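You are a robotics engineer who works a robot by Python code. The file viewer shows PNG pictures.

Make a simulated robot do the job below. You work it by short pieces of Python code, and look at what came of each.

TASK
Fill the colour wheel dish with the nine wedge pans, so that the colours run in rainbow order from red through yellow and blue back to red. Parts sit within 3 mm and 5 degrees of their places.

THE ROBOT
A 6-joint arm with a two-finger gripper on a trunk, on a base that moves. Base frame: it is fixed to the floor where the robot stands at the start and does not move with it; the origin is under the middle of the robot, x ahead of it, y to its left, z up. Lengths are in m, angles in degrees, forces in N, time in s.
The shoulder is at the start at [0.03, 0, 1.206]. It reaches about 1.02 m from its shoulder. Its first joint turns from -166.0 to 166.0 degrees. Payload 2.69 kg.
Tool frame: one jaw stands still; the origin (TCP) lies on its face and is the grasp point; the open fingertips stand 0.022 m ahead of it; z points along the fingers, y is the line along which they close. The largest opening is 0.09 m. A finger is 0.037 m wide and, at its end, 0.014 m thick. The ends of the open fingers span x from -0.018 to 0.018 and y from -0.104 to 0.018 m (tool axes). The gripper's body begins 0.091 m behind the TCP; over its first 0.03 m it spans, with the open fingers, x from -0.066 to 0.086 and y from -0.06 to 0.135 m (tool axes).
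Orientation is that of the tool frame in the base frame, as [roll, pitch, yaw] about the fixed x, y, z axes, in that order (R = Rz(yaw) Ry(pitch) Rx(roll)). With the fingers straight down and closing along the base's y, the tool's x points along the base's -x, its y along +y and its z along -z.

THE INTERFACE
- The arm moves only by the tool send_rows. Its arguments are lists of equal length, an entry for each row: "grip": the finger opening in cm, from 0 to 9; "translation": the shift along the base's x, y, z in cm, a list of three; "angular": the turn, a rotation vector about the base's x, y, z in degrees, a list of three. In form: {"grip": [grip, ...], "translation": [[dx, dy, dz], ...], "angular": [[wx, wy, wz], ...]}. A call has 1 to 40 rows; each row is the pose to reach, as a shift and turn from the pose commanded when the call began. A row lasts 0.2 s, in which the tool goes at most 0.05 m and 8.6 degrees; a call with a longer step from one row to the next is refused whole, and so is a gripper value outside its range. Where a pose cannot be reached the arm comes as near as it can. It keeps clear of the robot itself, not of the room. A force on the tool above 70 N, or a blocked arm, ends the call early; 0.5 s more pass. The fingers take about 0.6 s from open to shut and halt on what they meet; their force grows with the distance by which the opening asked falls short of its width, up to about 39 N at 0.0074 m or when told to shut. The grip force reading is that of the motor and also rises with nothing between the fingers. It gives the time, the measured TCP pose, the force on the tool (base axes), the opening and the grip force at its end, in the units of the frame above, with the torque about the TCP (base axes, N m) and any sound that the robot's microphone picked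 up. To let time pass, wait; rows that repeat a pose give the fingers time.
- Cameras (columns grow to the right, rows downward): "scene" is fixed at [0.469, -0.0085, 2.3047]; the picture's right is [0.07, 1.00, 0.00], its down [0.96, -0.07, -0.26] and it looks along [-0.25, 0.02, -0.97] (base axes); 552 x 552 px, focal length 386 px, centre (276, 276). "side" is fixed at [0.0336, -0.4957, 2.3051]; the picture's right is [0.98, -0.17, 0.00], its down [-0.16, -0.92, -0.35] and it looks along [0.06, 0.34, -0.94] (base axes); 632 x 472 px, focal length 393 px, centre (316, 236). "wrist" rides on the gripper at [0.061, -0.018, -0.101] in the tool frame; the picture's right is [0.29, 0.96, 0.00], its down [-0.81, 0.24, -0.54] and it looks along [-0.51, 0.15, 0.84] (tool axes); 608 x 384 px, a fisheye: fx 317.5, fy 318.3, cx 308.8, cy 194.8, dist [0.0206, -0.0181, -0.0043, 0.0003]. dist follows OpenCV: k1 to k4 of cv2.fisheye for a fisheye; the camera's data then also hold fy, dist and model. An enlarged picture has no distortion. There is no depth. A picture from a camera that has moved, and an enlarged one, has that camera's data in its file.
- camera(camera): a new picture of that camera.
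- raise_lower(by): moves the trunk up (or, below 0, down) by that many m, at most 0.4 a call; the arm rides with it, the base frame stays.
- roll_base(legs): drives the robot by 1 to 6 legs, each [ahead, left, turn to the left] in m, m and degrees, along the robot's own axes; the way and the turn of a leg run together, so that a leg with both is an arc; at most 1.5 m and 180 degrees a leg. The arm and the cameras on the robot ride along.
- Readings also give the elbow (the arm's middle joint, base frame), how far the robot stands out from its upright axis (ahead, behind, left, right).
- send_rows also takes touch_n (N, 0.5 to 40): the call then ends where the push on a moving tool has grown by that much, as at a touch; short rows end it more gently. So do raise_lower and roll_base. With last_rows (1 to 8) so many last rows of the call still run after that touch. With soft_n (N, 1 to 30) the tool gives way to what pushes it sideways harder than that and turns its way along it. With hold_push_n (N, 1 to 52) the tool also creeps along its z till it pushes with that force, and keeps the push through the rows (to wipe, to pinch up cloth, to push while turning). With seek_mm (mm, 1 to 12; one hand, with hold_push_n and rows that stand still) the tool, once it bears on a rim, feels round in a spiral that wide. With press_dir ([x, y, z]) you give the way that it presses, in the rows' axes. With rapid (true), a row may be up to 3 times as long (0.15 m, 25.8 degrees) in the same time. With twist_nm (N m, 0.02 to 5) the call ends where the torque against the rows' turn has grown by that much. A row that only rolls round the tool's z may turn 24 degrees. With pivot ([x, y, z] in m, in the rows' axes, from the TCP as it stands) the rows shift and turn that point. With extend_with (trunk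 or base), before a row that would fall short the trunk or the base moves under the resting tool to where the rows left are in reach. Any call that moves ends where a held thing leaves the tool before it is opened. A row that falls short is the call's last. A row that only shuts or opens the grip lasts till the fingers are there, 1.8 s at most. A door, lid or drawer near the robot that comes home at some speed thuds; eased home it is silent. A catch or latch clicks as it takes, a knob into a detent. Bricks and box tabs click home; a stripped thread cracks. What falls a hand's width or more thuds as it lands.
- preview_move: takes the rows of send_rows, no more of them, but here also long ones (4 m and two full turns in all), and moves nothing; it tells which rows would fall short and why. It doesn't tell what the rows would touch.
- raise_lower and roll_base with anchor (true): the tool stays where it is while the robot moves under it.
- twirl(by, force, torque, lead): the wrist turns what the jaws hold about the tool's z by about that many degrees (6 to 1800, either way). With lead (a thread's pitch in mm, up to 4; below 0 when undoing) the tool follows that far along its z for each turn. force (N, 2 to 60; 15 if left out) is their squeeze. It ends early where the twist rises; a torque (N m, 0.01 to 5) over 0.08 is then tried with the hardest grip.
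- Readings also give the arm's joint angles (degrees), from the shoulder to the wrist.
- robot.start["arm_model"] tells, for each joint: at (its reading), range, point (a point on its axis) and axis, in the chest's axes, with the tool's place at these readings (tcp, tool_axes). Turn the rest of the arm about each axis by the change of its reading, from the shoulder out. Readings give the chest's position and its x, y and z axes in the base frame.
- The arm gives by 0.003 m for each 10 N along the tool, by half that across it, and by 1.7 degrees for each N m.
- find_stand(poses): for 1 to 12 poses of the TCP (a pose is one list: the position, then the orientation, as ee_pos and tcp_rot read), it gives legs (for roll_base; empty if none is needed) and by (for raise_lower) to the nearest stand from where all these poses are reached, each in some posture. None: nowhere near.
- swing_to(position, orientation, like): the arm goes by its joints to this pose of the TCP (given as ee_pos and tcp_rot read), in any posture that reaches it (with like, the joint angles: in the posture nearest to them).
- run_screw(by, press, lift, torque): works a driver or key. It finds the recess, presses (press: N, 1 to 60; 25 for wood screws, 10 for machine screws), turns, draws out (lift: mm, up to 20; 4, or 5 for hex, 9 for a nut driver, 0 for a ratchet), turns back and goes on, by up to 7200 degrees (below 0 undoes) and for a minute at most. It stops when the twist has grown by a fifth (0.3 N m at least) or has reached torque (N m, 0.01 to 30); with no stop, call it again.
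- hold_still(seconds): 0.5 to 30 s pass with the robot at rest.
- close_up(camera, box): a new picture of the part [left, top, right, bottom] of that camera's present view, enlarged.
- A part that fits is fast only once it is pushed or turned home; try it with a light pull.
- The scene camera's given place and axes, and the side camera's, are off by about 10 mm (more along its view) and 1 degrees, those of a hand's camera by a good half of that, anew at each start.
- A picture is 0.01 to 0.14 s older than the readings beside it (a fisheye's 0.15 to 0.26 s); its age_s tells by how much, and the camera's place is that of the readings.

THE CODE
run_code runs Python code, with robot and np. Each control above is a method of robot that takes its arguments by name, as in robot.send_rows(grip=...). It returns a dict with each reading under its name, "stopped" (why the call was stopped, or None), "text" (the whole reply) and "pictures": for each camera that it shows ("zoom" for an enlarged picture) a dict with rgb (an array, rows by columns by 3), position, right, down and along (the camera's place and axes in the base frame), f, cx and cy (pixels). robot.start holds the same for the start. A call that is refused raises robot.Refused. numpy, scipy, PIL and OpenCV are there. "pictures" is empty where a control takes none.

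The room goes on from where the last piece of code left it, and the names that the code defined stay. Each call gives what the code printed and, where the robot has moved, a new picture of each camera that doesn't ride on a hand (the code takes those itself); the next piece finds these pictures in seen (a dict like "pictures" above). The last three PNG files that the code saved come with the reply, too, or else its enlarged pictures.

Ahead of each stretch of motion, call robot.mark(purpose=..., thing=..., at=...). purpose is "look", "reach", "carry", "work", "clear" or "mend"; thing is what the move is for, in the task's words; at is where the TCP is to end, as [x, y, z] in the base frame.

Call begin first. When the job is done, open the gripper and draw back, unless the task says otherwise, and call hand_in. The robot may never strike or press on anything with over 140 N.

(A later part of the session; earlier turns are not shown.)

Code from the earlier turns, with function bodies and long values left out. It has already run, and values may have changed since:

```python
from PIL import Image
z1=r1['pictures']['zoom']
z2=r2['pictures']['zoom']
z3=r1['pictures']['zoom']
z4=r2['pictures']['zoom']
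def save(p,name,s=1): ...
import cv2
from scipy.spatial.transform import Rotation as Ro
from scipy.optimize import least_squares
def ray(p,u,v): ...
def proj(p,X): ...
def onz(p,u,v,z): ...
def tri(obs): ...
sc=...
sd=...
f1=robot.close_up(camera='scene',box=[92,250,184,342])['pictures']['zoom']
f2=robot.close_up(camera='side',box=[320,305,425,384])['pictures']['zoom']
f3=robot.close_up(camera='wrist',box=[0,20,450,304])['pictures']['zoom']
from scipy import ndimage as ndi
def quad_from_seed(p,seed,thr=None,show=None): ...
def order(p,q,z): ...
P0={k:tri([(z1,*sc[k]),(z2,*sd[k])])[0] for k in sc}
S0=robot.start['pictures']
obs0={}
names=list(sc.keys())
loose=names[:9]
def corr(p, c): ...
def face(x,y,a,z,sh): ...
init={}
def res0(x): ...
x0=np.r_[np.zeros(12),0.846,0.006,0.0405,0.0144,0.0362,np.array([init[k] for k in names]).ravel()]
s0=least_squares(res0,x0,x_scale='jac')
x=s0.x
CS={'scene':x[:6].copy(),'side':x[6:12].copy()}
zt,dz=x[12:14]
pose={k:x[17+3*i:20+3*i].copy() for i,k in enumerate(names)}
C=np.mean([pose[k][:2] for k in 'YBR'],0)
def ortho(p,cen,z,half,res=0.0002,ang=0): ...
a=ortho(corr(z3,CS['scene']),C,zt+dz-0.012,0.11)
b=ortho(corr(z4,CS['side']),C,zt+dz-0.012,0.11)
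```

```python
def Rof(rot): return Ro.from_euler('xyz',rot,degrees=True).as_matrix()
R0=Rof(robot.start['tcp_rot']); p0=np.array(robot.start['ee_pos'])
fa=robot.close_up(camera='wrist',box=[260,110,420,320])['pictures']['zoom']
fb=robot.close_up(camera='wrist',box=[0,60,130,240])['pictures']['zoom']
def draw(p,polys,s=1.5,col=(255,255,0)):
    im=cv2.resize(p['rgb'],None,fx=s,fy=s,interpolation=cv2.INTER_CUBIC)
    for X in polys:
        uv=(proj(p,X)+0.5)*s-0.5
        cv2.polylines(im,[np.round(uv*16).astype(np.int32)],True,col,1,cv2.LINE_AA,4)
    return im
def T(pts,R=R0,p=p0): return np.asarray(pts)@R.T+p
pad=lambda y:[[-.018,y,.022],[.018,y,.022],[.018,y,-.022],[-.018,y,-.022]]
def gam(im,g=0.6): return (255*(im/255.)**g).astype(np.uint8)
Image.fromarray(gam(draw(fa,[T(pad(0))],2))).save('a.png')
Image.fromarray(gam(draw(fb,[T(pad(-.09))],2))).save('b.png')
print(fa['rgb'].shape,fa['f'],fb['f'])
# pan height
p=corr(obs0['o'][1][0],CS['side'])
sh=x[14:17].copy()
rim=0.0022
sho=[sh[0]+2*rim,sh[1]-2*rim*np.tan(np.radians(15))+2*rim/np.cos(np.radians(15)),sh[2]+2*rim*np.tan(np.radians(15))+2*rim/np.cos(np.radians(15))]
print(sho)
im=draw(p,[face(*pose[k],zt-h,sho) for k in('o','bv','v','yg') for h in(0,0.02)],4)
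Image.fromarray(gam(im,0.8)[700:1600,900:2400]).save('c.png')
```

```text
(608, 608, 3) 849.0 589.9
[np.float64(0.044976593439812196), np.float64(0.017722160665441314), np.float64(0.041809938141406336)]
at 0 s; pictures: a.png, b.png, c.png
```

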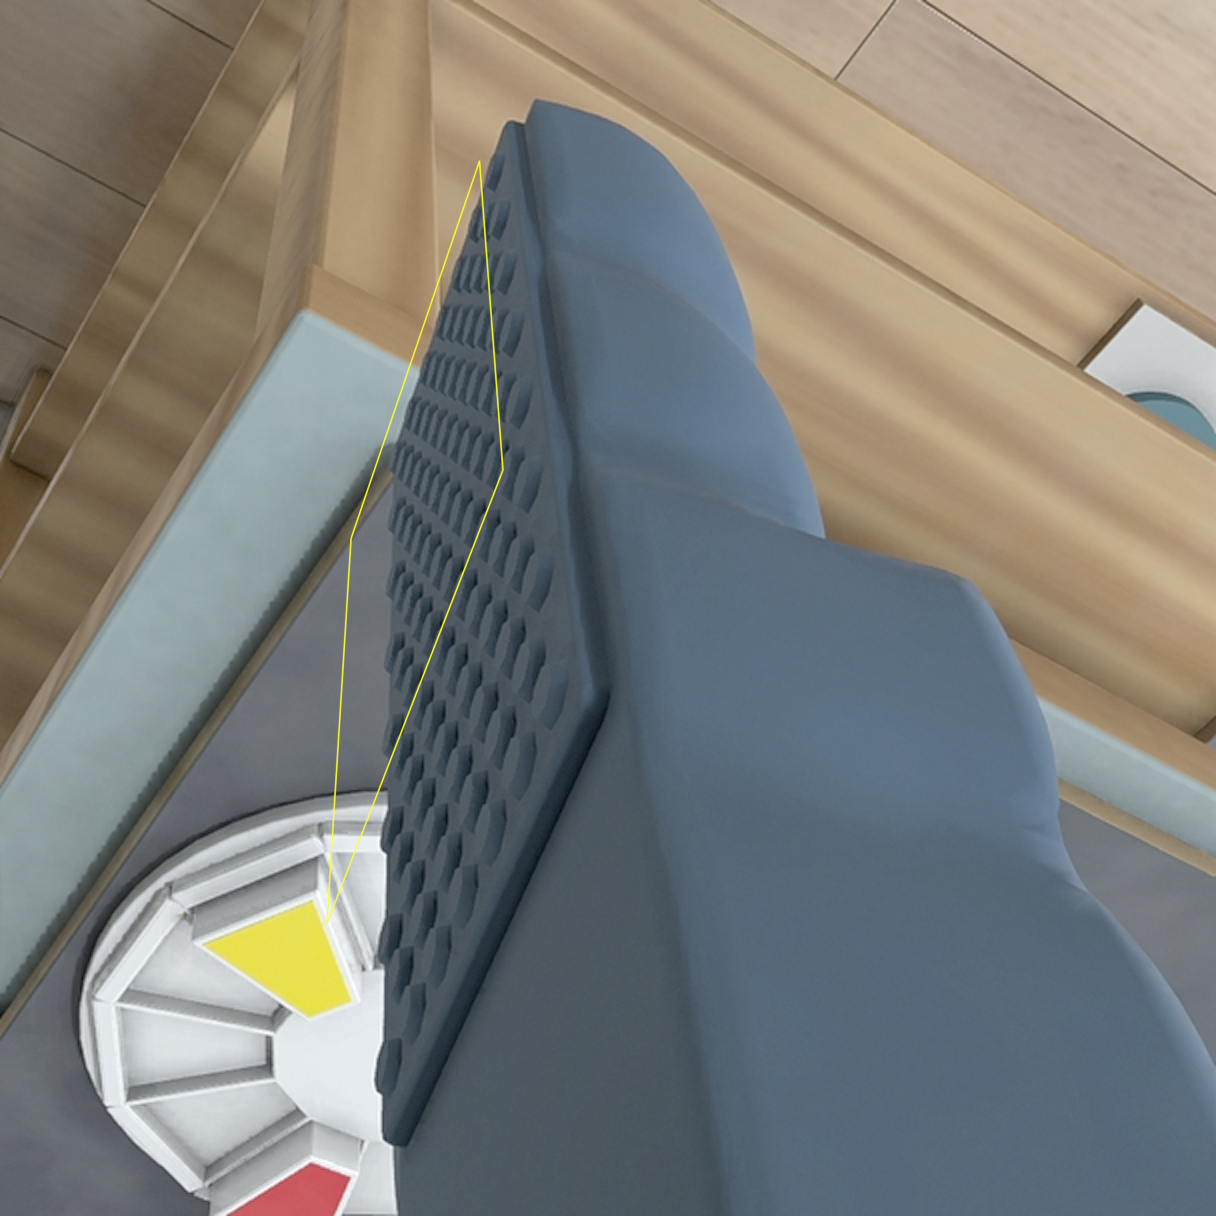

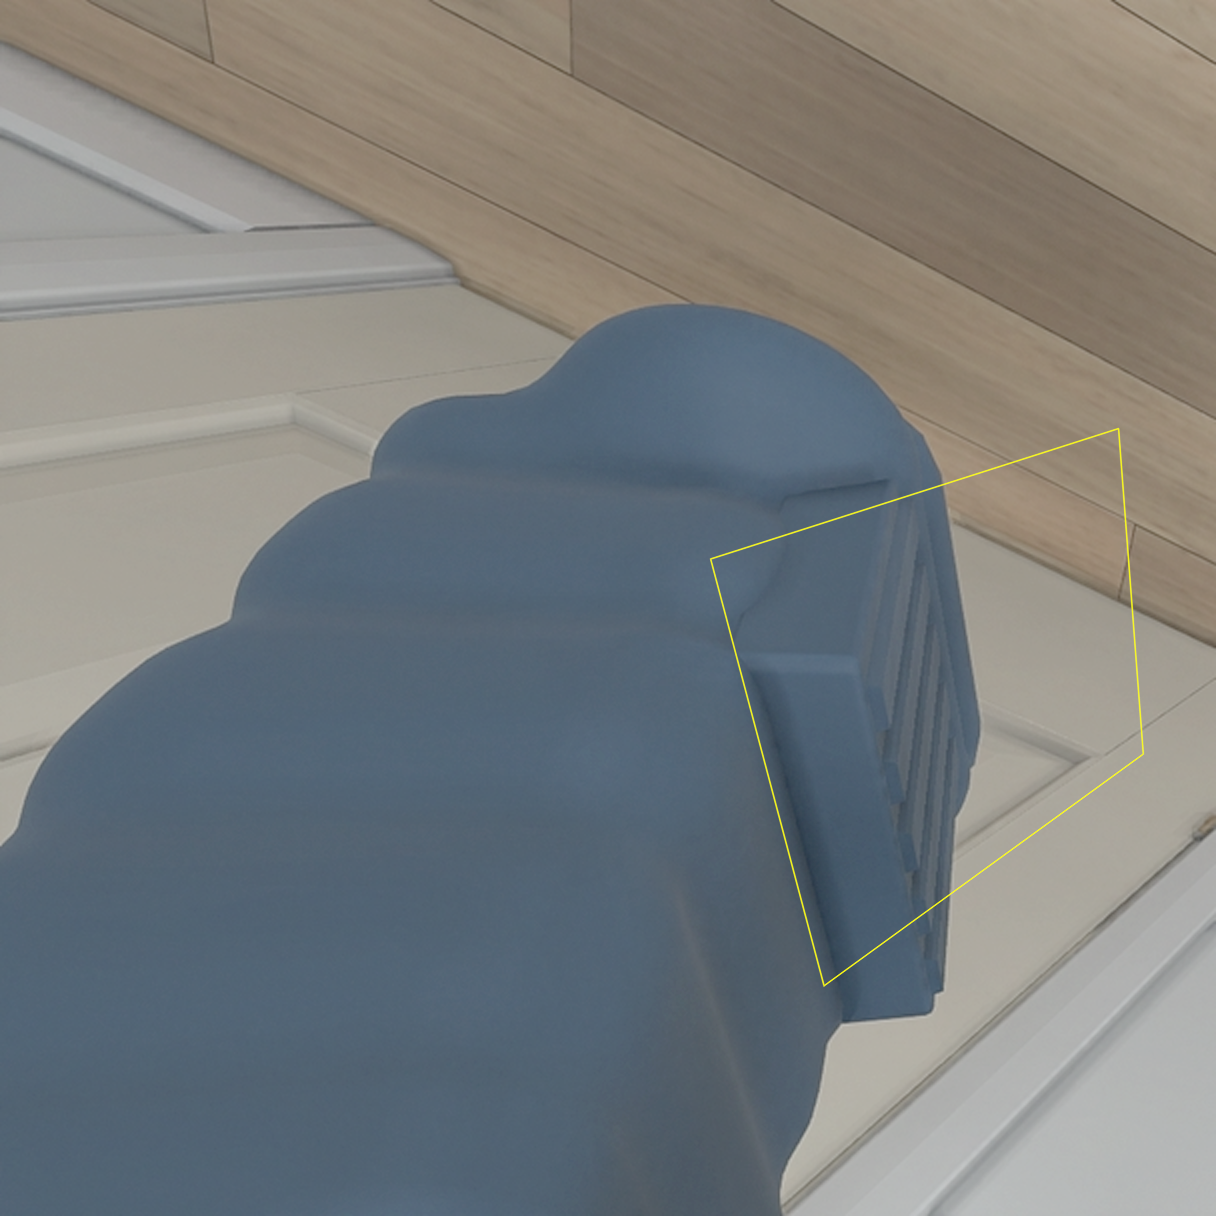

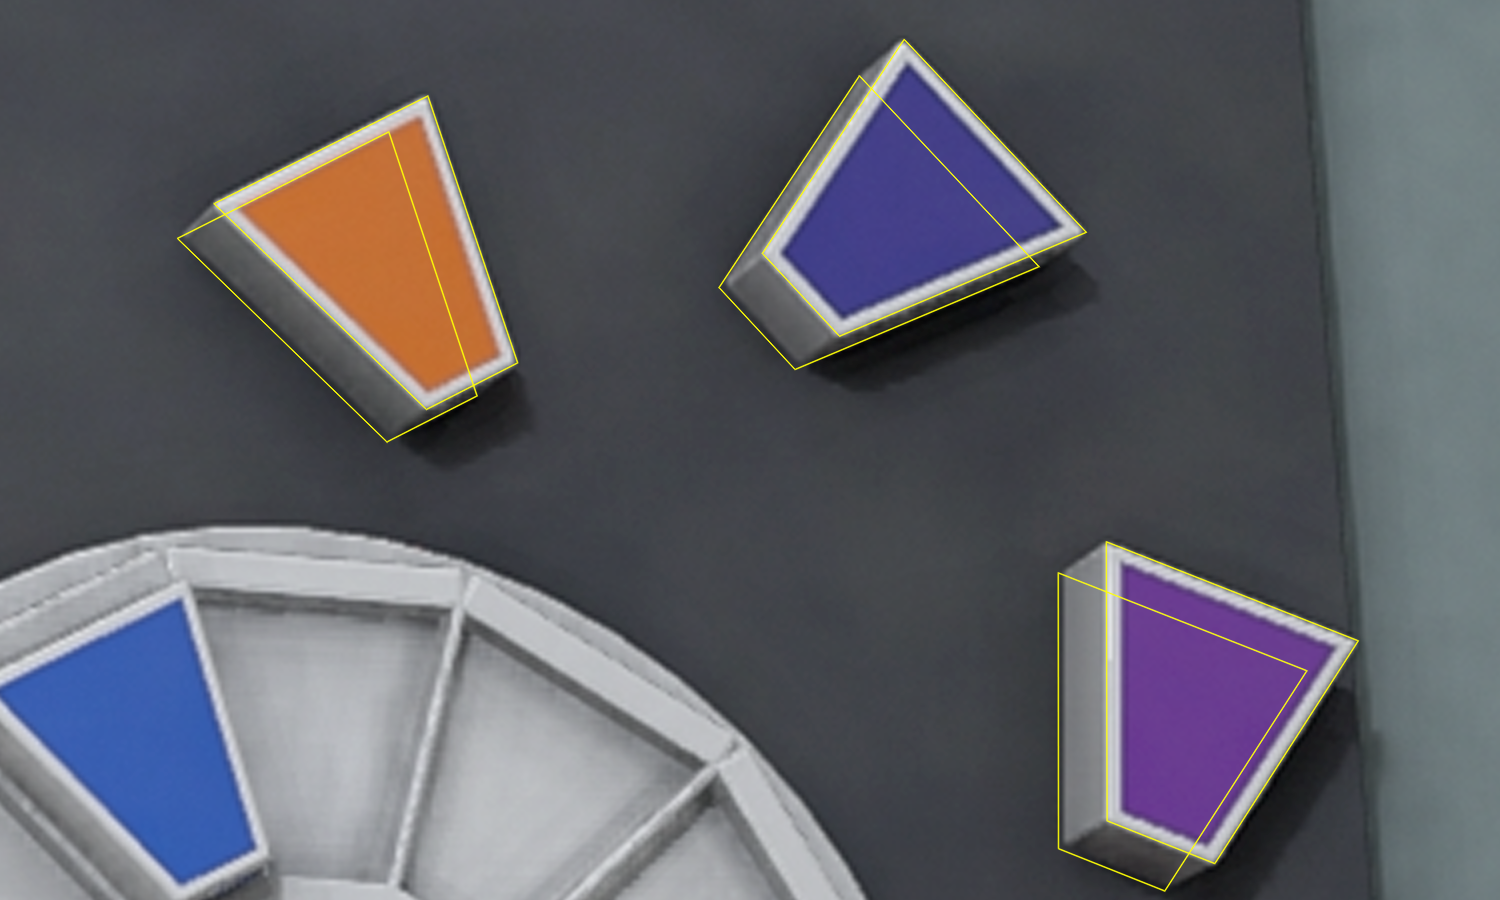

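```python
def totool(p,R=R0,p_=p0):
    q=dict(p); q['position']=R.T@(p['position']-p_)
    for k in('right','down','along'): q[k]=R.T@p[k]
    return q
ft=totool(fa); print(ft['position'])
for nm,(u,v) in {'tip+x':(515,122),'tip-x':(392,470),'base+x':(597,690),'base-x':(386,1138),'mid+x':(560,430),'mid-x':(388,700)}.items():
    d=ray(ft,u/2-.25,v/2-.25)
    for cy in(-0.018,-0.022):
        o=ft['position'].copy(); o[1]=cy
        print(nm,cy,(o+d*(0-cy)/d[1]).round(4),end=' | ')
    print()
slots={'ro':-14.44-30,'o':-14.44-60,'yo':-14.44-90,'yg':-14.44-150,'g':-14.44-180,'bg':-14.44-210,'bv':-14.44+90,'v':-14.44+60,'rv':-14.44+30}
am=robot.start['arm_model']
wrap=lambda a:(a+180)%360-180
for k in slots:
    print(k,'from',round(np.degrees(pose[k][2]),1),'to',round(wrap(slots[k]),1),'turn',round(wrap(slots[k]-np.degrees(pose[k][2])),1),'az',np.degrees(np.arctan2(pose[k][1],pose[k][0]-0.03)).round(1))
```

```text
[ 0.06284118 -0.01813643 -0.09912228]
tip+x -0.018 [0.0253 0.     0.0112] | tip+x -0.022 [0.017  0.     0.0357] | 
tip-x -0.018 [-0.0043  0.      0.0121] | tip-x -0.022 [-0.0193  0.      0.0368] | 
base+x -0.018 [ 0.026   0.     -0.0499] | base+x -0.022 [ 0.0179  0.     -0.0389] | 
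base-x -0.018 [-0.0021  0.     -0.0493] | base-x -0.022 [-0.0165  0.     -0.0383] | 
mid+x -0.018 [ 0.0259  0.     -0.0306] | mid+x -0.022 [ 0.0177  0.     -0.0154] | 
mid-x -0.018 [-0.0037  0.     -0.0161] | mid-x -0.022 [-0.0185  0.      0.0023] | 
ro from 65.6 to -44.4 turn -110.0 az -25.0
o from 106.7 to -74.4 turn 178.9 az -15.2
yo from 75.7 to -104.4 turn 179.8 az -37.3
yg from 147.7 to -164.4 turn 47.8 az -15.0
g from -51.7 to 165.6 turn -142.7 az -4.8
bg from -70.2 to 135.6 turn -154.2 az 0.9
bv from 27.7 to 75.6 turn 47.9 az -13.8
v from 57.1 to 45.6 turn -11.6 az -20.1
rv from 67.5 to 15.6 turn -52.0 az -25.7
at 0 s; pictures: none, as the robot has not moved
```

```python
def Rt(phi,tilt=0.0):
    # tool y at angle phi (deg) in the base, fingers down, tilted about tool y
    return (Ro.from_euler('z',phi-90,degrees=True)*Ro.from_matrix(np.diag([-1.,1,-1]))*Ro.from_euler('y',tilt,degrees=True)).as_matrix()
st={'p':p0.copy(),'R':R0.copy(),'phi':90.0,'tilt':0.0,'g':9.0}
last=robot.start
log=[]
def ss(t):
    t=np.clip(t,0,1); return t*t*(3-2*t)
def rows_for(fn,vmax=0.04,wmax=8.0,acc=0.35,nmin=2):
    # fn(s)->(p,phi,tilt,g); timed with eased ends
    S=np.linspace(0,1,401); Q=[fn(s) for s in S]
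    P=np.array([q[0] for q in Q]); A=np.array([[q[1],q[2]] for q in Q])
    d=np.maximum(np.linalg.norm(np.diff(P,axis=0),axis=1)/vmax,np.linalg.norm(np.diff(A,axis=0),axis=1)/wmax)+1e-7
    D=np.r_[0,np.cumsum(d)]; Ltot=D[-1]
    dd=np.linspace(0,Ltot,2001); v=np.minimum(1,np.sqrt(2*acc*np.minimum(dd,Ltot-dd)+1e-6))
    tt=np.r_[0,np.cumsum(np.diff(dd)/(0.5*(v[1:]+v[:-1])))]
    n=max(nmin,int(np.ceil(tt[-1])))
    s=np.interp(np.interp(np.arange(1,n+1)/n*tt[-1],tt,dd),D,S); s[-1]=1
    return [fn(a) for a in s]
def pack(Q):
    return dict(grip=[float(q[3]) for q in Q],translation=[[float(a) for a in (q[0]-st['p'])*100] for q in Q],
        angular=[[float(a) for a in Ro.from_matrix(Rt(q[1],q[2])@st['R'].T).as_rotvec(degrees=True)] for q in Q])
def send(Q,**kw):
    global last
    r=robot.send_rows(**pack(Q),**kw); last=r; log.append(r['text'])
    q=Q[-1]
    if r['stopped']:
        st.update(p=np.array(r['ee_pos']),R=Rt(q[1],q[2]),phi=q[1],tilt=q[2],g=q[3])
    else:
        st.update(p=np.array(q[0]),R=Rt(q[1],q[2]),phi=q[1],tilt=q[2],g=q[3])
    print('n',len(Q),'t',r['t'],'pos',r['ee_pos'],'err mm',((np.array(r['ee_pos'])-q[0])*1000).round(1),'rot err',Ro.from_matrix(Rof(r['tcp_rot'])@Rt(q[1],q[2]).T).as_rotvec(degrees=True).round(2),'F',r['wrist_force'],'open',r['opening'],'gf',r['grip_force'],'stop',r['stopped'],{k:v for k,v in r.items() if 'sound' in k})
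    return r
def line(p1,phi=None,tilt=None,g=None):
    a=dict(st); p1=np.array(p1,float)
    phi=a['phi'] if phi is None else phi; tilt=a['tilt'] if tilt is None else tilt; g=a['g'] if g is None else g
    return lambda s:(a['p']+s*(p1-a['p']),a['phi']+s*(phi-a['phi']),a['tilt']+s*(tilt-a['tilt']),a['g']+s*(g-a['g']))
def u(a): return np.array([np.cos(np.radians(a)),np.sin(np.radians(a)),0])
k='yo'; a=np.degrees(pose[k][2])
G=np.r_[pose[k][:2],zt+0.013]+u(a)*(0.0225+0.004)
tgt=G+np.array([-0.02,-0.01,0.11])
Q=rows_for(line(tgt,a,0,6.0))
print(robot.preview_move(**pack(Q))['text'])
robot.mark(purpose='reach',thing='yellow-orange wedge pan',at=G.tolist())
r=send(Q); print(r['text']); print(r['pictures'].keys())
w=robot.camera(camera='wrist')['pictures']['wrist']; save(w,'a.png',2)
```

```text
every row is in reach
n 10 t 3.2 pos [0.4104, -0.2863, 0.9679] err mm [-2.8  0.  -1.4] rot err [-0.22 -0.05  0.07] F [-1.2, 1.4, 0.6] open 0.0596 gf 0.0 stop None {}
t: 3.2
ee_pos: [0.4104, -0.2863, 0.9679]
tcp_rot: [-179.8, 0.1, 165.8]
wrist_force: [-1.2, 1.4, 0.6]
ft_torque: [0.0, -0.01, -0.01]
opening: 0.0596
grip_force: 0.0
joint angles: [36.9, 34.1, 0.0, 117.6, -0.4, 27.9, -22.3]
elbow: [0.2374, -0.1547, 1.5181]
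joints allow a turn about the tool's z of: [190.0, -150.0]
trunk travel left (down, up): [-0.275, 0.265]
robot x, y, heading: [-0.003, 0.0023, -0.3]
stands out: [0.525, 0.27, 0.27, 0.366]
chest position: [0.0043, -0.0018, 1.2057]
chest axes: [[1.0, 0.0, -0.0024], [0.0, 1.0, 0.0015], [0.0024, -0.0015, 1.0]]
dict_keys([])
at 3 s; pictures: scene, side, a.png
```

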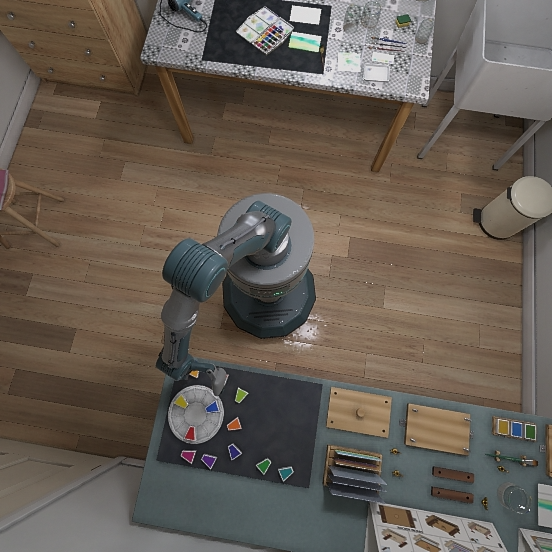

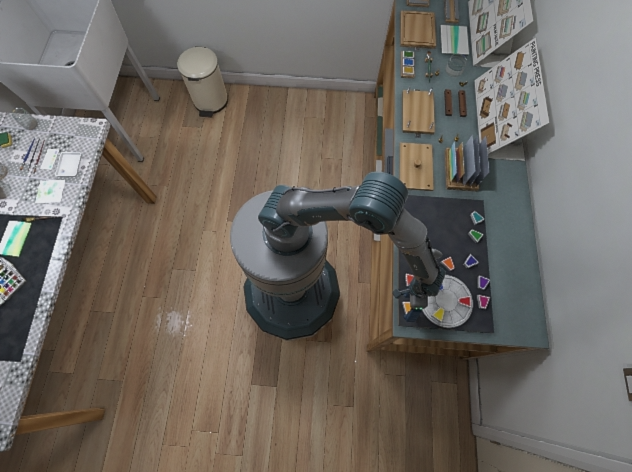

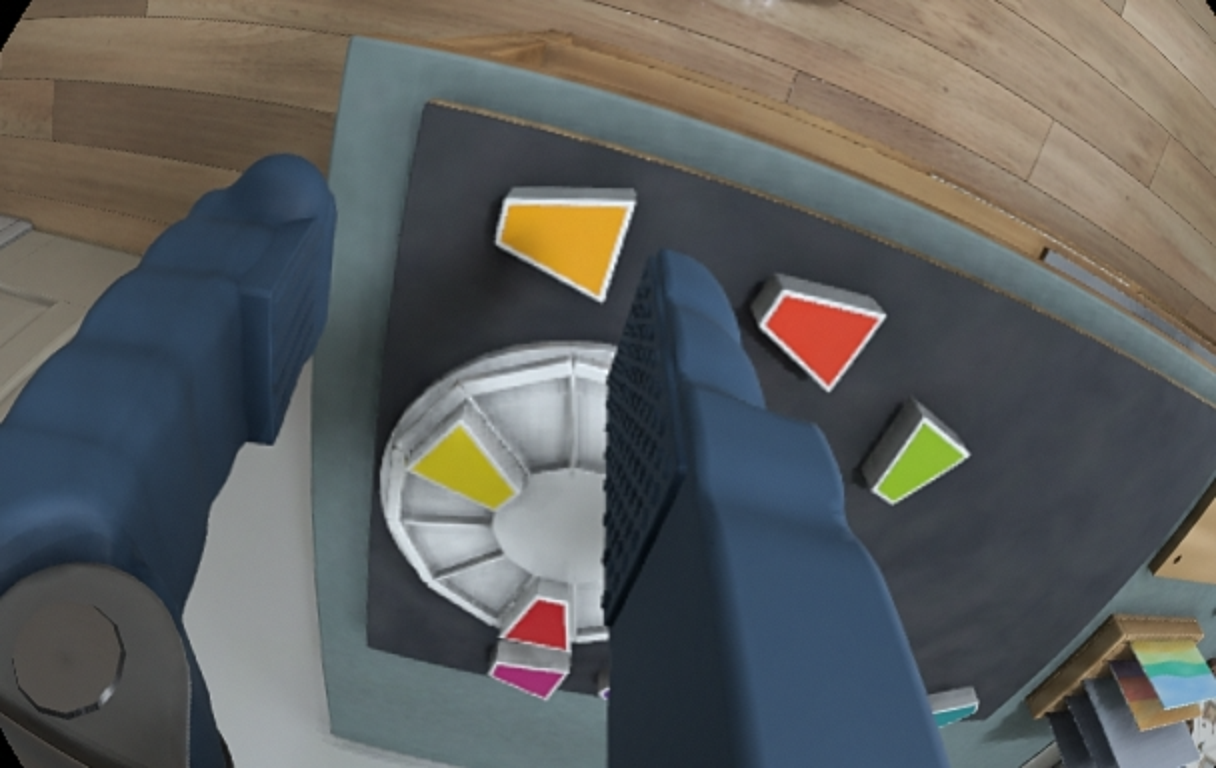

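```python
def curpose(r): return Rof(r['tcp_rot']),np.array(r['ee_pos'])
Rc,pc=curpose(r)
wt=totool(w,Rc,pc); print(wt['position'],wt['right'],wt['down'],wt['along'])
print(ft['position'],ft['right'],ft['down'],ft['along'])
rz=robot.close_up(camera='wrist',box=[230,70,340,170]); print(rz['text']); print({k:v for k,v in rz['pictures']['zoom'].items() if k!='rgb'})
zz=rz['pictures']['zoom']
Image.fromarray(draw(zz,[face(*pose['yo'],zt,sh)],2)).save('a.png')
fb=robot.close_up(camera='wrist',box=[40,60,200,240])['pictures']['zoom']
Image.fromarray(gam(draw(fb,[T(pad(-.06),Rc,pc)],2))).save('b.png')
Image.fromarray(draw(w,[face(*pose[k],zt+(dz if k in 'YBR' else 0),sh) for k in names],2)).save('c.png')
```

```text
[ 0.06116001 -0.01680758 -0.10254886] [0.28600637 0.9582325  0.00165599] [-0.80834685  0.24214756 -0.53673851] [-0.51458235  0.15219874  0.84377327]
[ 0.06284118 -0.01813643 -0.09912228] [2.90072714e-01 9.56995291e-01 7.76542986e-04] [-0.8076395   0.24514796 -0.53628337] [-0.51340132  0.15492076  0.8440769 ]
5.17 times; it has an f, cx and cy of its own
{'position': array([ 0.3469, -0.2872,  1.0704]), 'right': array([-0.0422,  0.9991, -0.0055]), 'down': array([0.8426, 0.0385, 0.5373]), 'along': array([ 0.5369,  0.0181, -0.8434]), 'f': 1641.6, 'cx': 437.6, 'cy': 713.8, 'age_s': 0.227}
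at 3 s; pictures: a.png, b.png, c.png
```

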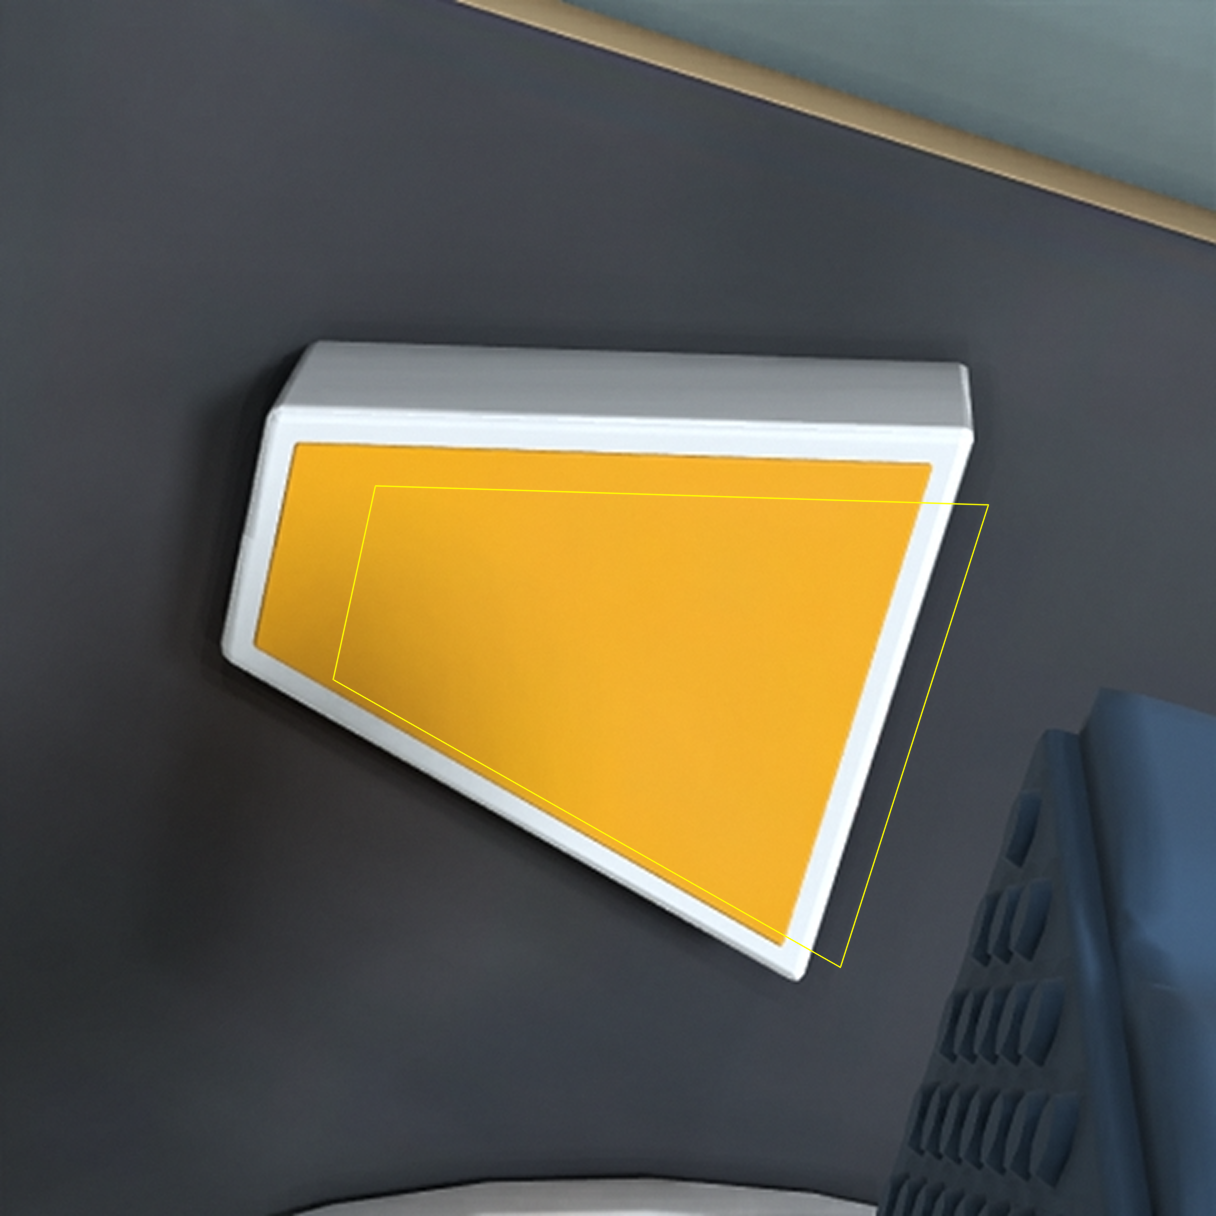

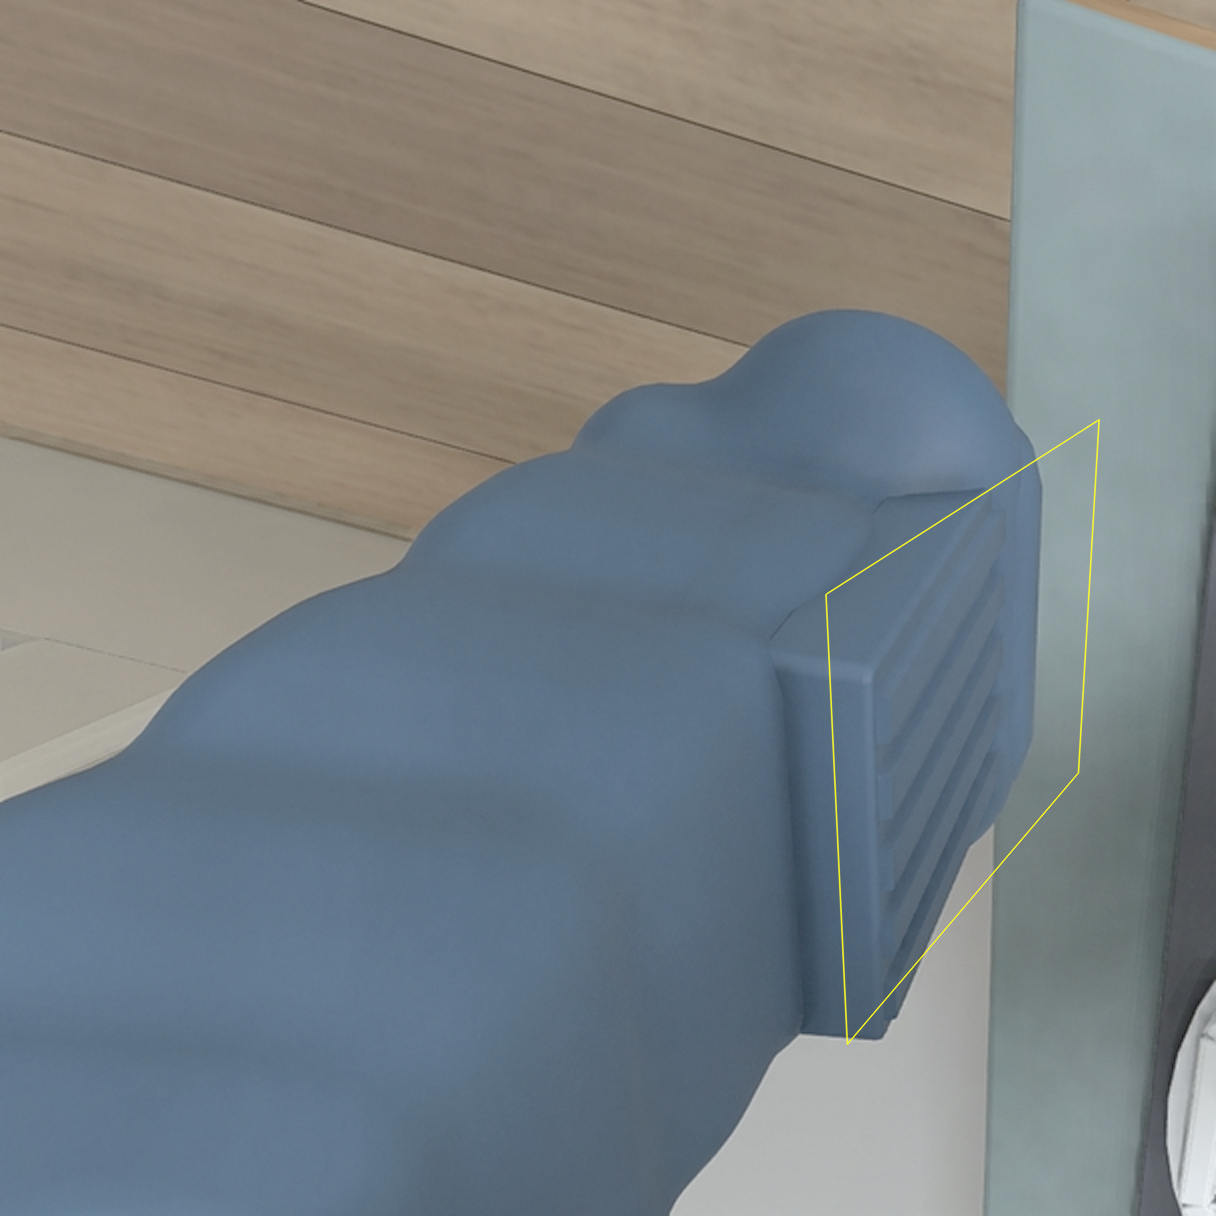

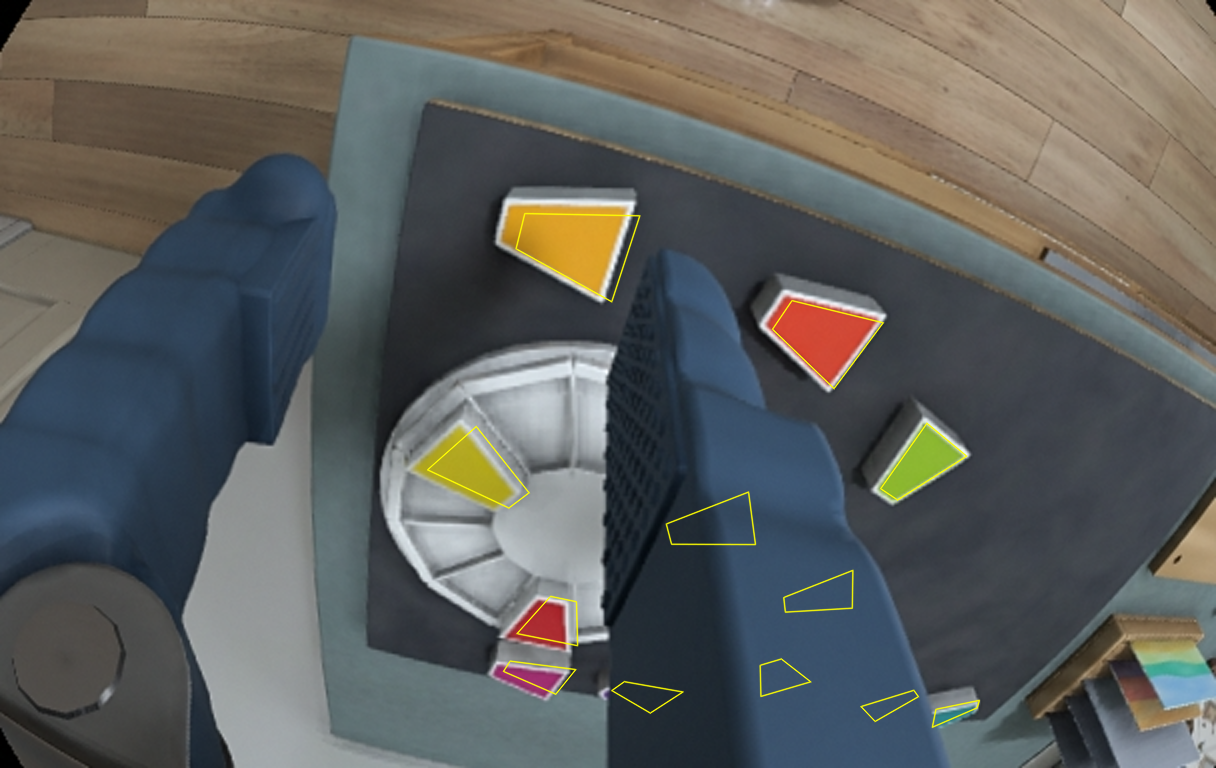

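```python
HUE={k:cv2.cvtColor(z1['rgb'][sc[k][1]:sc[k][1]+1,sc[k][0]:sc[k][0]+1].astype(np.float32)/255,cv2.COLOR_RGB2HSV)[0,0,0] for k in names}
def camRP(p):
    M=np.stack([p['right'],p['down'],p['along']],1); U,_,V=np.linalg.svd(M); return U@V,np.array(p['position'])
def setcam(p,Rm,pos):
    q=dict(p); q['position']=pos; q['right'],q['down'],q['along']=Rm.T; return q
# nominal camera in tool
Rn=Ro.from_matrix([camRP(wt)[0],camRP(ft)[0]]).mean().as_matrix(); tn=np.array([0.061,-0.018,-0.101])
def edgepts(p,F,k,D,n=14):
    # p: picture with best-guess pose, F: 4x3 face; D search in px; returns list of (edge, u, v)
    im=p['rgb'].astype(np.float32); H,W=im.shape[:2]; q=proj(p,F); cen=q.mean(0); out=[]
    ssx=np.arange(-D,D+0.01,0.5)
    for i in range(4):
        a,b=q[i],q[(i+1)%4]; L=np.linalg.norm(b-a); t=(b-a)/L; nr=np.array([t[1],-t[0]])
        if nr@(a-cen)<0: nr=-nr
        for s in np.linspace(0.12,0.88,n if i else n//2):
            P=a+s*(b-a)+ssx[:,None]*nr
            ok=(P[:,0]>1)&(P[:,0]<W-2)&(P[:,1]>1)&(P[:,1]<H-2)
            if ok.sum()<20: continue
            P=P[ok]; sx=ssx[ok]
            val=cv2.remap(im,P[None,:,0].astype(np.float32),P[None,:,1].astype(np.float32),cv2.INTER_LINEAR)
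            hsv=cv2.cvtColor(val/255,cv2.COLOR_RGB2HSV)[0]; val=val[0]
            col=(np.abs(wrap(hsv[:,0]-HUE[k]))<11)&(hsv[:,1]>(0.66 if k=='B' else 0.45))&(hsv[:,2]>0.2)
            wh=(hsv[:,1]<0.27)&(hsv[:,2]>0.38)
            best=None
            for j in np.where(col[:-1]&~col[1:])[0]:
                if j<5 or not col[j-5:j].all() or j+12>=len(col): continue
                if not wh[j+1:j+13].any(): continue
                g=val[j-5:j+13].min(1); lo=g[:2].mean(); jm=np.argmax(g); hi=g[jm]
                if hi-lo<35: continue
                idx=np.where(g[:jm+1]<(lo+hi)/2)[0]
                if len(idx)==0 or idx[-1]>=jm: continue
                i0=idx[-1]; f=((lo+hi)/2-g[i0])/(g[i0+1]-g[i0]); jj=j-5+i0
                c=(abs(sx[jj]),P[jj]+f*(P[jj+1]-P[jj]))
                if best is None or c[0]<best[0]: best=c
            if best is not None: out.append((i,*best[1]))
    return np.array(out).reshape(-1,3)
def camrays(p,e):
    d=np.c_[(e[:,1]-p['cx'])/p['f'],(e[:,2]-p['cy'])/p['f'],np.ones(len(e))]
    return d/np.linalg.norm(d,axis=1,keepdims=True)
def eres(Rm,pos,F,ei,d):
    Fc=(F-pos)@Rm; N=np.cross(Fc,np.roll(Fc,-1,0)); N/=np.linalg.norm(N,axis=1,keepdims=True)
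    return (N[ei]*d).sum(1)
def zoom_on(wc,F,m=14):
    uv=proj(wc,F); lo=uv.min(0)-m; hi=uv.max(0)+m
    if ((F-wc['position'])@wc['along']).min()<0.02: return None
    c=uv.mean(0)
    if not(5<c[0]<603 and 5<c[1]<379): return None
    h=max((hi-lo).max()/2,50)
    box=[int(max(0,c[0]-h)),int(max(0,c[1]-h)),int(min(608,c[0]+h)),int(min(384,c[1]+h))]
    try: return robot.close_up(camera='wrist',box=box)['pictures']['zoom']
    except robot.Refused as e: return None
M={'z':zt,'dz':dz,'sh':sh.copy(),'pose':{k:pose[k].copy() for k in names},'he':np.zeros(6)}
indish=set('YBR')
def Fof(k): return face(*M['pose'][k],M['z']+(M['dz'] if k in indish else 0),M['sh'])
def he_RT(he): return Ro.from_rotvec(he[3:]).as_matrix()@Rn,tn+he[:3]
def pnp(Rm,pos,obs,Fs,sp=0.004,sr=0.01):
    def f(v):
        R2=Ro.from_rotvec(v[3:]).as_matrix()@Rm
        return np.concatenate([eres(R2,pos+v[:3],Fs[k],*obs[k])/0.001 for k in obs]+[v[:3]/sp*0.3,v[3:]/sr*0.3])
    s=least_squares(f,np.zeros(6),loss='soft_l1',x_scale=0.001)
    return Ro.from_rotvec(s.x[3:]).as_matrix()@Rm,pos+s.x[:3],s.fun[:-6]
def look(keys=None,D0=0.006,verbose=True):
    rr=robot.camera(camera='wrist'); w=rr['pictures']['wrist']
    Rg,pg=camRP(w); Rtool=Rg@Rn.T; ptool=pg-Rtool@tn
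    Rr,pr=curpose(last)
    Rm_=Ro.from_matrix([Rtool,Rr]).mean().as_matrix(); pm=(ptool+pr)/2
    Rh,th=he_RT(M['he']); Rm=Rm_@Rh; pos=pm+Rm_@th
    Fs={k:Fof(k) for k in (keys or names)}
    Z={k:zoom_on(setcam(w,Rm,pos),Fs[k]) for k in Fs}; Z={k:v for k,v in Z.items() if v is not None}
    R1,p1=Rm,pos
    for Dm in(D0,0.003,0.0015):
        obs={}
        for k,zp in Z.items():
            dist=np.linalg.norm(Fs[k].mean(0)-p1)
            e=edgepts(setcam(zp,R1,p1),Fs[k],k,max(12,Dm/dist*zp['f']))
            if len(e)>=8: obs[k]=(e[:,0].astype(int),camrays(zp,e))
        if not obs: break
        R1,p1,res=pnp(Rm,pos,obs,Fs)
    V=dict(w=w,Z=Z,obs=obs,R=R1,p=p1,toolcam=(Rtool,ptool),toolread=(Rr,pr),cmd=(st['R'].copy(),st['p'].copy()),indish=set(indish))
    V['Rt']=R1@Rh.T; V['pt']=p1-V['Rt']@th
    if verbose and obs:
        print('seen',{k:len(o[0]) for k,o in obs.items()},'rms mrad',np.sqrt(np.mean(res**2)).round(2))
        print(' tool(vision)-cmd',((V['pt']-st['p'])*1000).round(1),Ro.from_matrix(V['Rt']@st['R'].T).as_rotvec(degrees=True).round(2),'cam-cmd',((ptool-st['p'])*1000).round(1),'read-cmd',((pr-st['p'])*1000).round(1))
    return V
V1=look(D0=0.008)
Image.fromarray(draw(setcam(V1['w'],V1['R'],V1['p']),[Fof(k) for k in names],2)).save('c.png')
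for k in V1['obs']: print(k,(eres(V1['R'],V1['p'],Fof(k),*V1['obs'][k])*1000).round(1))
```

```text
seen {'yo': 49, 'ro': 49, 'yg': 49, 'rv': 49, 'bg': 33, 'Y': 49, 'R': 49} rms mrad 0.3
 tool(vision)-cmd [ 2.1  4.7 -6.2] [0.02 0.08 0.24] cam-cmd [-2.6  1.   0.1] read-cmd [-2.8  0.  -1.4]
yo [0.1 0.1 0.2 0.2 0.2 0.2 0.1 0.3 0.4 0.4 0.3 0.3 0.3 0.3 0.3 0.3 0.3 0.3
 0.3 0.3 0.3 0.6 0.5 0.6 0.5 0.5 0.6 0.5 0.5 0.5 0.5 0.5 0.5 0.5 0.5 0.4
 0.3 0.3 0.4 0.4 0.4 0.3 0.4 0.3 0.3 0.2 0.3 0.2 0.2]
ro [0.4 0.5 0.5 0.4 0.5 0.4 0.5 0.5 0.4 0.4 0.4 0.4 0.3 0.4 0.3 0.3 0.3 0.3
 0.3 0.2 0.3 0.1 0.1 0.1 0.1 0.1 0.1 0.1 0.1 0.1 0.1 0.1 0.1 0.1 0.1 0.4
 0.4 0.3 0.4 0.5 0.3 0.3 0.4 0.3 0.3 0.3 0.3 0.3 0.3]
yg [ 0.1  0.1  0.1  0.1  0.1  0.1  0.1  0.2  0.2  0.2  0.3  0.2  0.2  0.2
  0.2  0.2  0.2  0.2  0.2  0.3  0.2  0.  -0.   0.1  0.   0.1  0.1  0.
  0.1  0.1  0.1  0.1  0.1  0.1  0.1  0.4  0.4  0.4  0.4  0.4  0.4  0.4
  0.4  0.4  0.4  0.4  0.4  0.4  0.4]
rv [ 0.4  0.4  0.4  0.4  0.4  0.4  0.3  0.   0.   0.  -0.   0.   0.1  0.
 -0.   0.   0.  -0.  -0.  -0.   0.  -0.1 -0.1 -0.1 -0.2 -0.1 -0.1 -0.2
 -0.2 -0.2 -0.1 -0.2 -0.2 -0.2 -0.2  0.4  0.4  0.4  0.4  0.5  0.5  0.5
  0.5  0.5  0.4  0.5  0.5  0.4  0.4]
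bg [ 0.1  0.1  0.1  0.2  0.2  0.2  0.2  0.  -0.  -0.  -0.   0.   0.   0.
 -0.  -0.   0.1  0.1  0.   0.1 -0.   0.2  0.1  0.2  0.2  0.2  0.2  0.2
  0.   0.2  0.2  0.1  0.2]
Y [0.5 0.4 0.5 0.5 0.5 0.5 0.5 0.3 0.3 0.3 0.3 0.3 0.3 0.4 0.3 0.3 0.3 0.3
 0.3 0.3 0.3 0.1 0.1 0.1 0.1 0.2 0.1 0.1 0.1 0.1 0.1 0.1 0.1 0.1 0.1 0.5
 0.5 0.4 0.4 0.4 0.5 0.4 0.4 0.4 0.4 0.4 0.3 0.4 0.3]
R [0.  0.1 0.  0.1 0.  0.1 0.  0.1 0.1 0.1 0.1 0.1 0.1 0.1 0.1 0.1 0.1 0.1
 0.1 0.2 0.2 0.4 0.5 0.4 0.5 0.4 0.5 0.4 0.5 0.4 0.5 0.4 0.5 0.5 0.5 0.4
 0.3 0.3 0.2 0.2 0.3 0.3 0.3 0.3 0.3 0.3 0.4 0.4 0.4]
at 3 s; pictures: c.png
```

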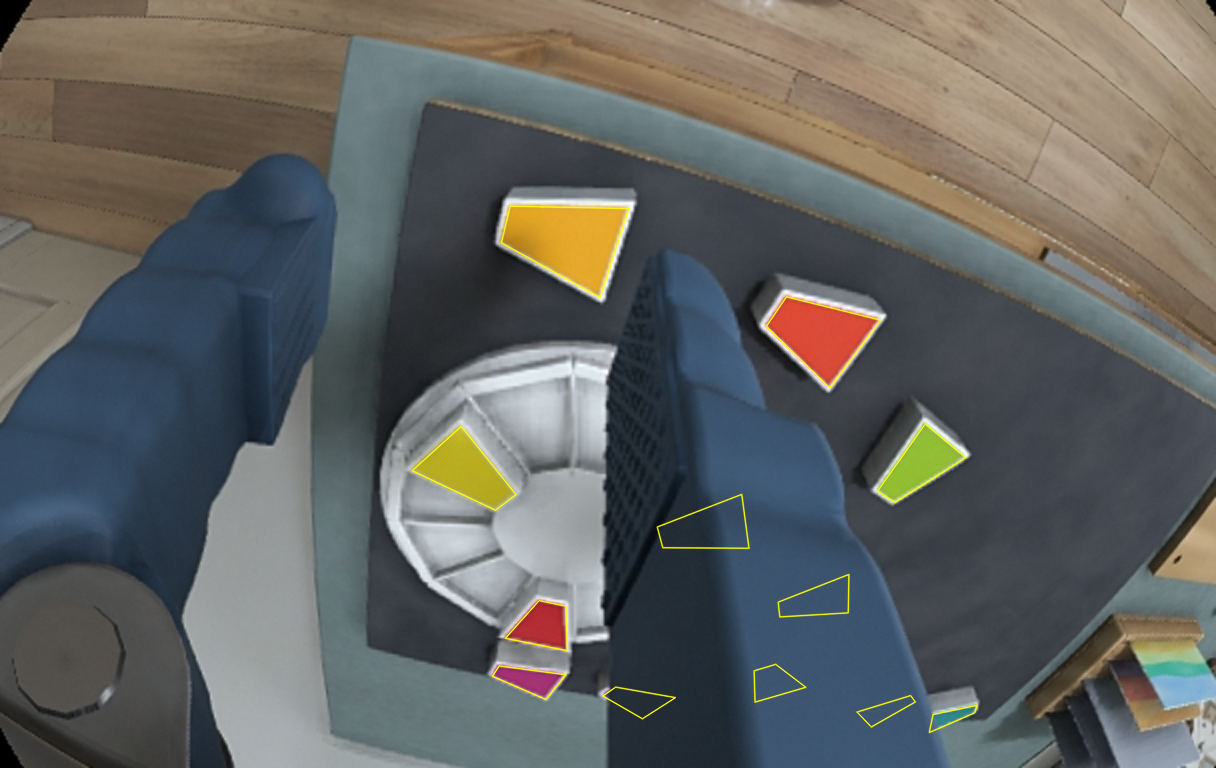

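```python
def intool(p,he=np.zeros(6)):
    Rh,th=he_RT(he); return setcam(p,Rh,th)
for he in (np.zeros(6),np.array([-0.003,-0.0015,-0.001,0,0,0])):
    q=intool(fb,he)
    def onx(u_,v_,x_):
        d=ray(q,u_/2-.25,v_/2-.25); return q['position']+d*(x_-q['position'][0])/d[0]
    f=lambda h:(onx(868,678,h[0])-onx(885,1035,-h[0]))[1:]
    s=least_squares(f,[0.015]); h=s.x[0]; print('half',h,s.fun)
    print('base',onx(868,678,h).round(4),'tip',onx(990,500,h).round(4),'bulb side',onx(870,380,0.018).round(4),'lip',onx(1038,470,h).round(4),onx(1030,750,-h).round(4))
    d=onx(990,500,h)-onx(868,678,h); print('slope',np.degrees(np.arctan2(-d[1],d[2])))
    q=intool(w,he)
    d=ray(q,68/2,657/2); print('pivot',(q['position']+d*(0.02-q['position'][0])/d[0]).round(4))
f1=robot.close_up(camera='scene',box=[145,325,237,417])['pictures']['zoom']
f2=robot.close_up(camera='side',box=[370,250,475,329])['pictures']['zoom']
Image.fromarray(gam(draw(f1,[],2))).save('a.png'); Image.fromarray(gam(draw(f2,[],2))).save('b.png')
```

```text
half 0.014286343753941652 [-0.00036639 -0.00018446]
base [ 0.0143 -0.0575 -0.0229] tip [ 0.0143 -0.0636  0.0083] bulb side [ 0.018  -0.0767  0.0167] lip [ 0.0143 -0.0635  0.0172] [-0.0143 -0.064   0.0192]
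slope 11.146056299343135
pivot [ 0.02   -0.0454 -0.0861]
half 0.013583736683933544 [-0.00034837 -0.00017539]
base [ 0.0136 -0.057  -0.0278] tip [ 0.0136 -0.0629  0.0019] bulb side [ 0.018  -0.0741  0.0075] lip [ 0.0136 -0.0628  0.0103] [-0.0136 -0.0633  0.0123]
slope 11.146056299343114
pivot [ 0.02   -0.0449 -0.0882]
at 3 s; pictures: a.png, b.png
```

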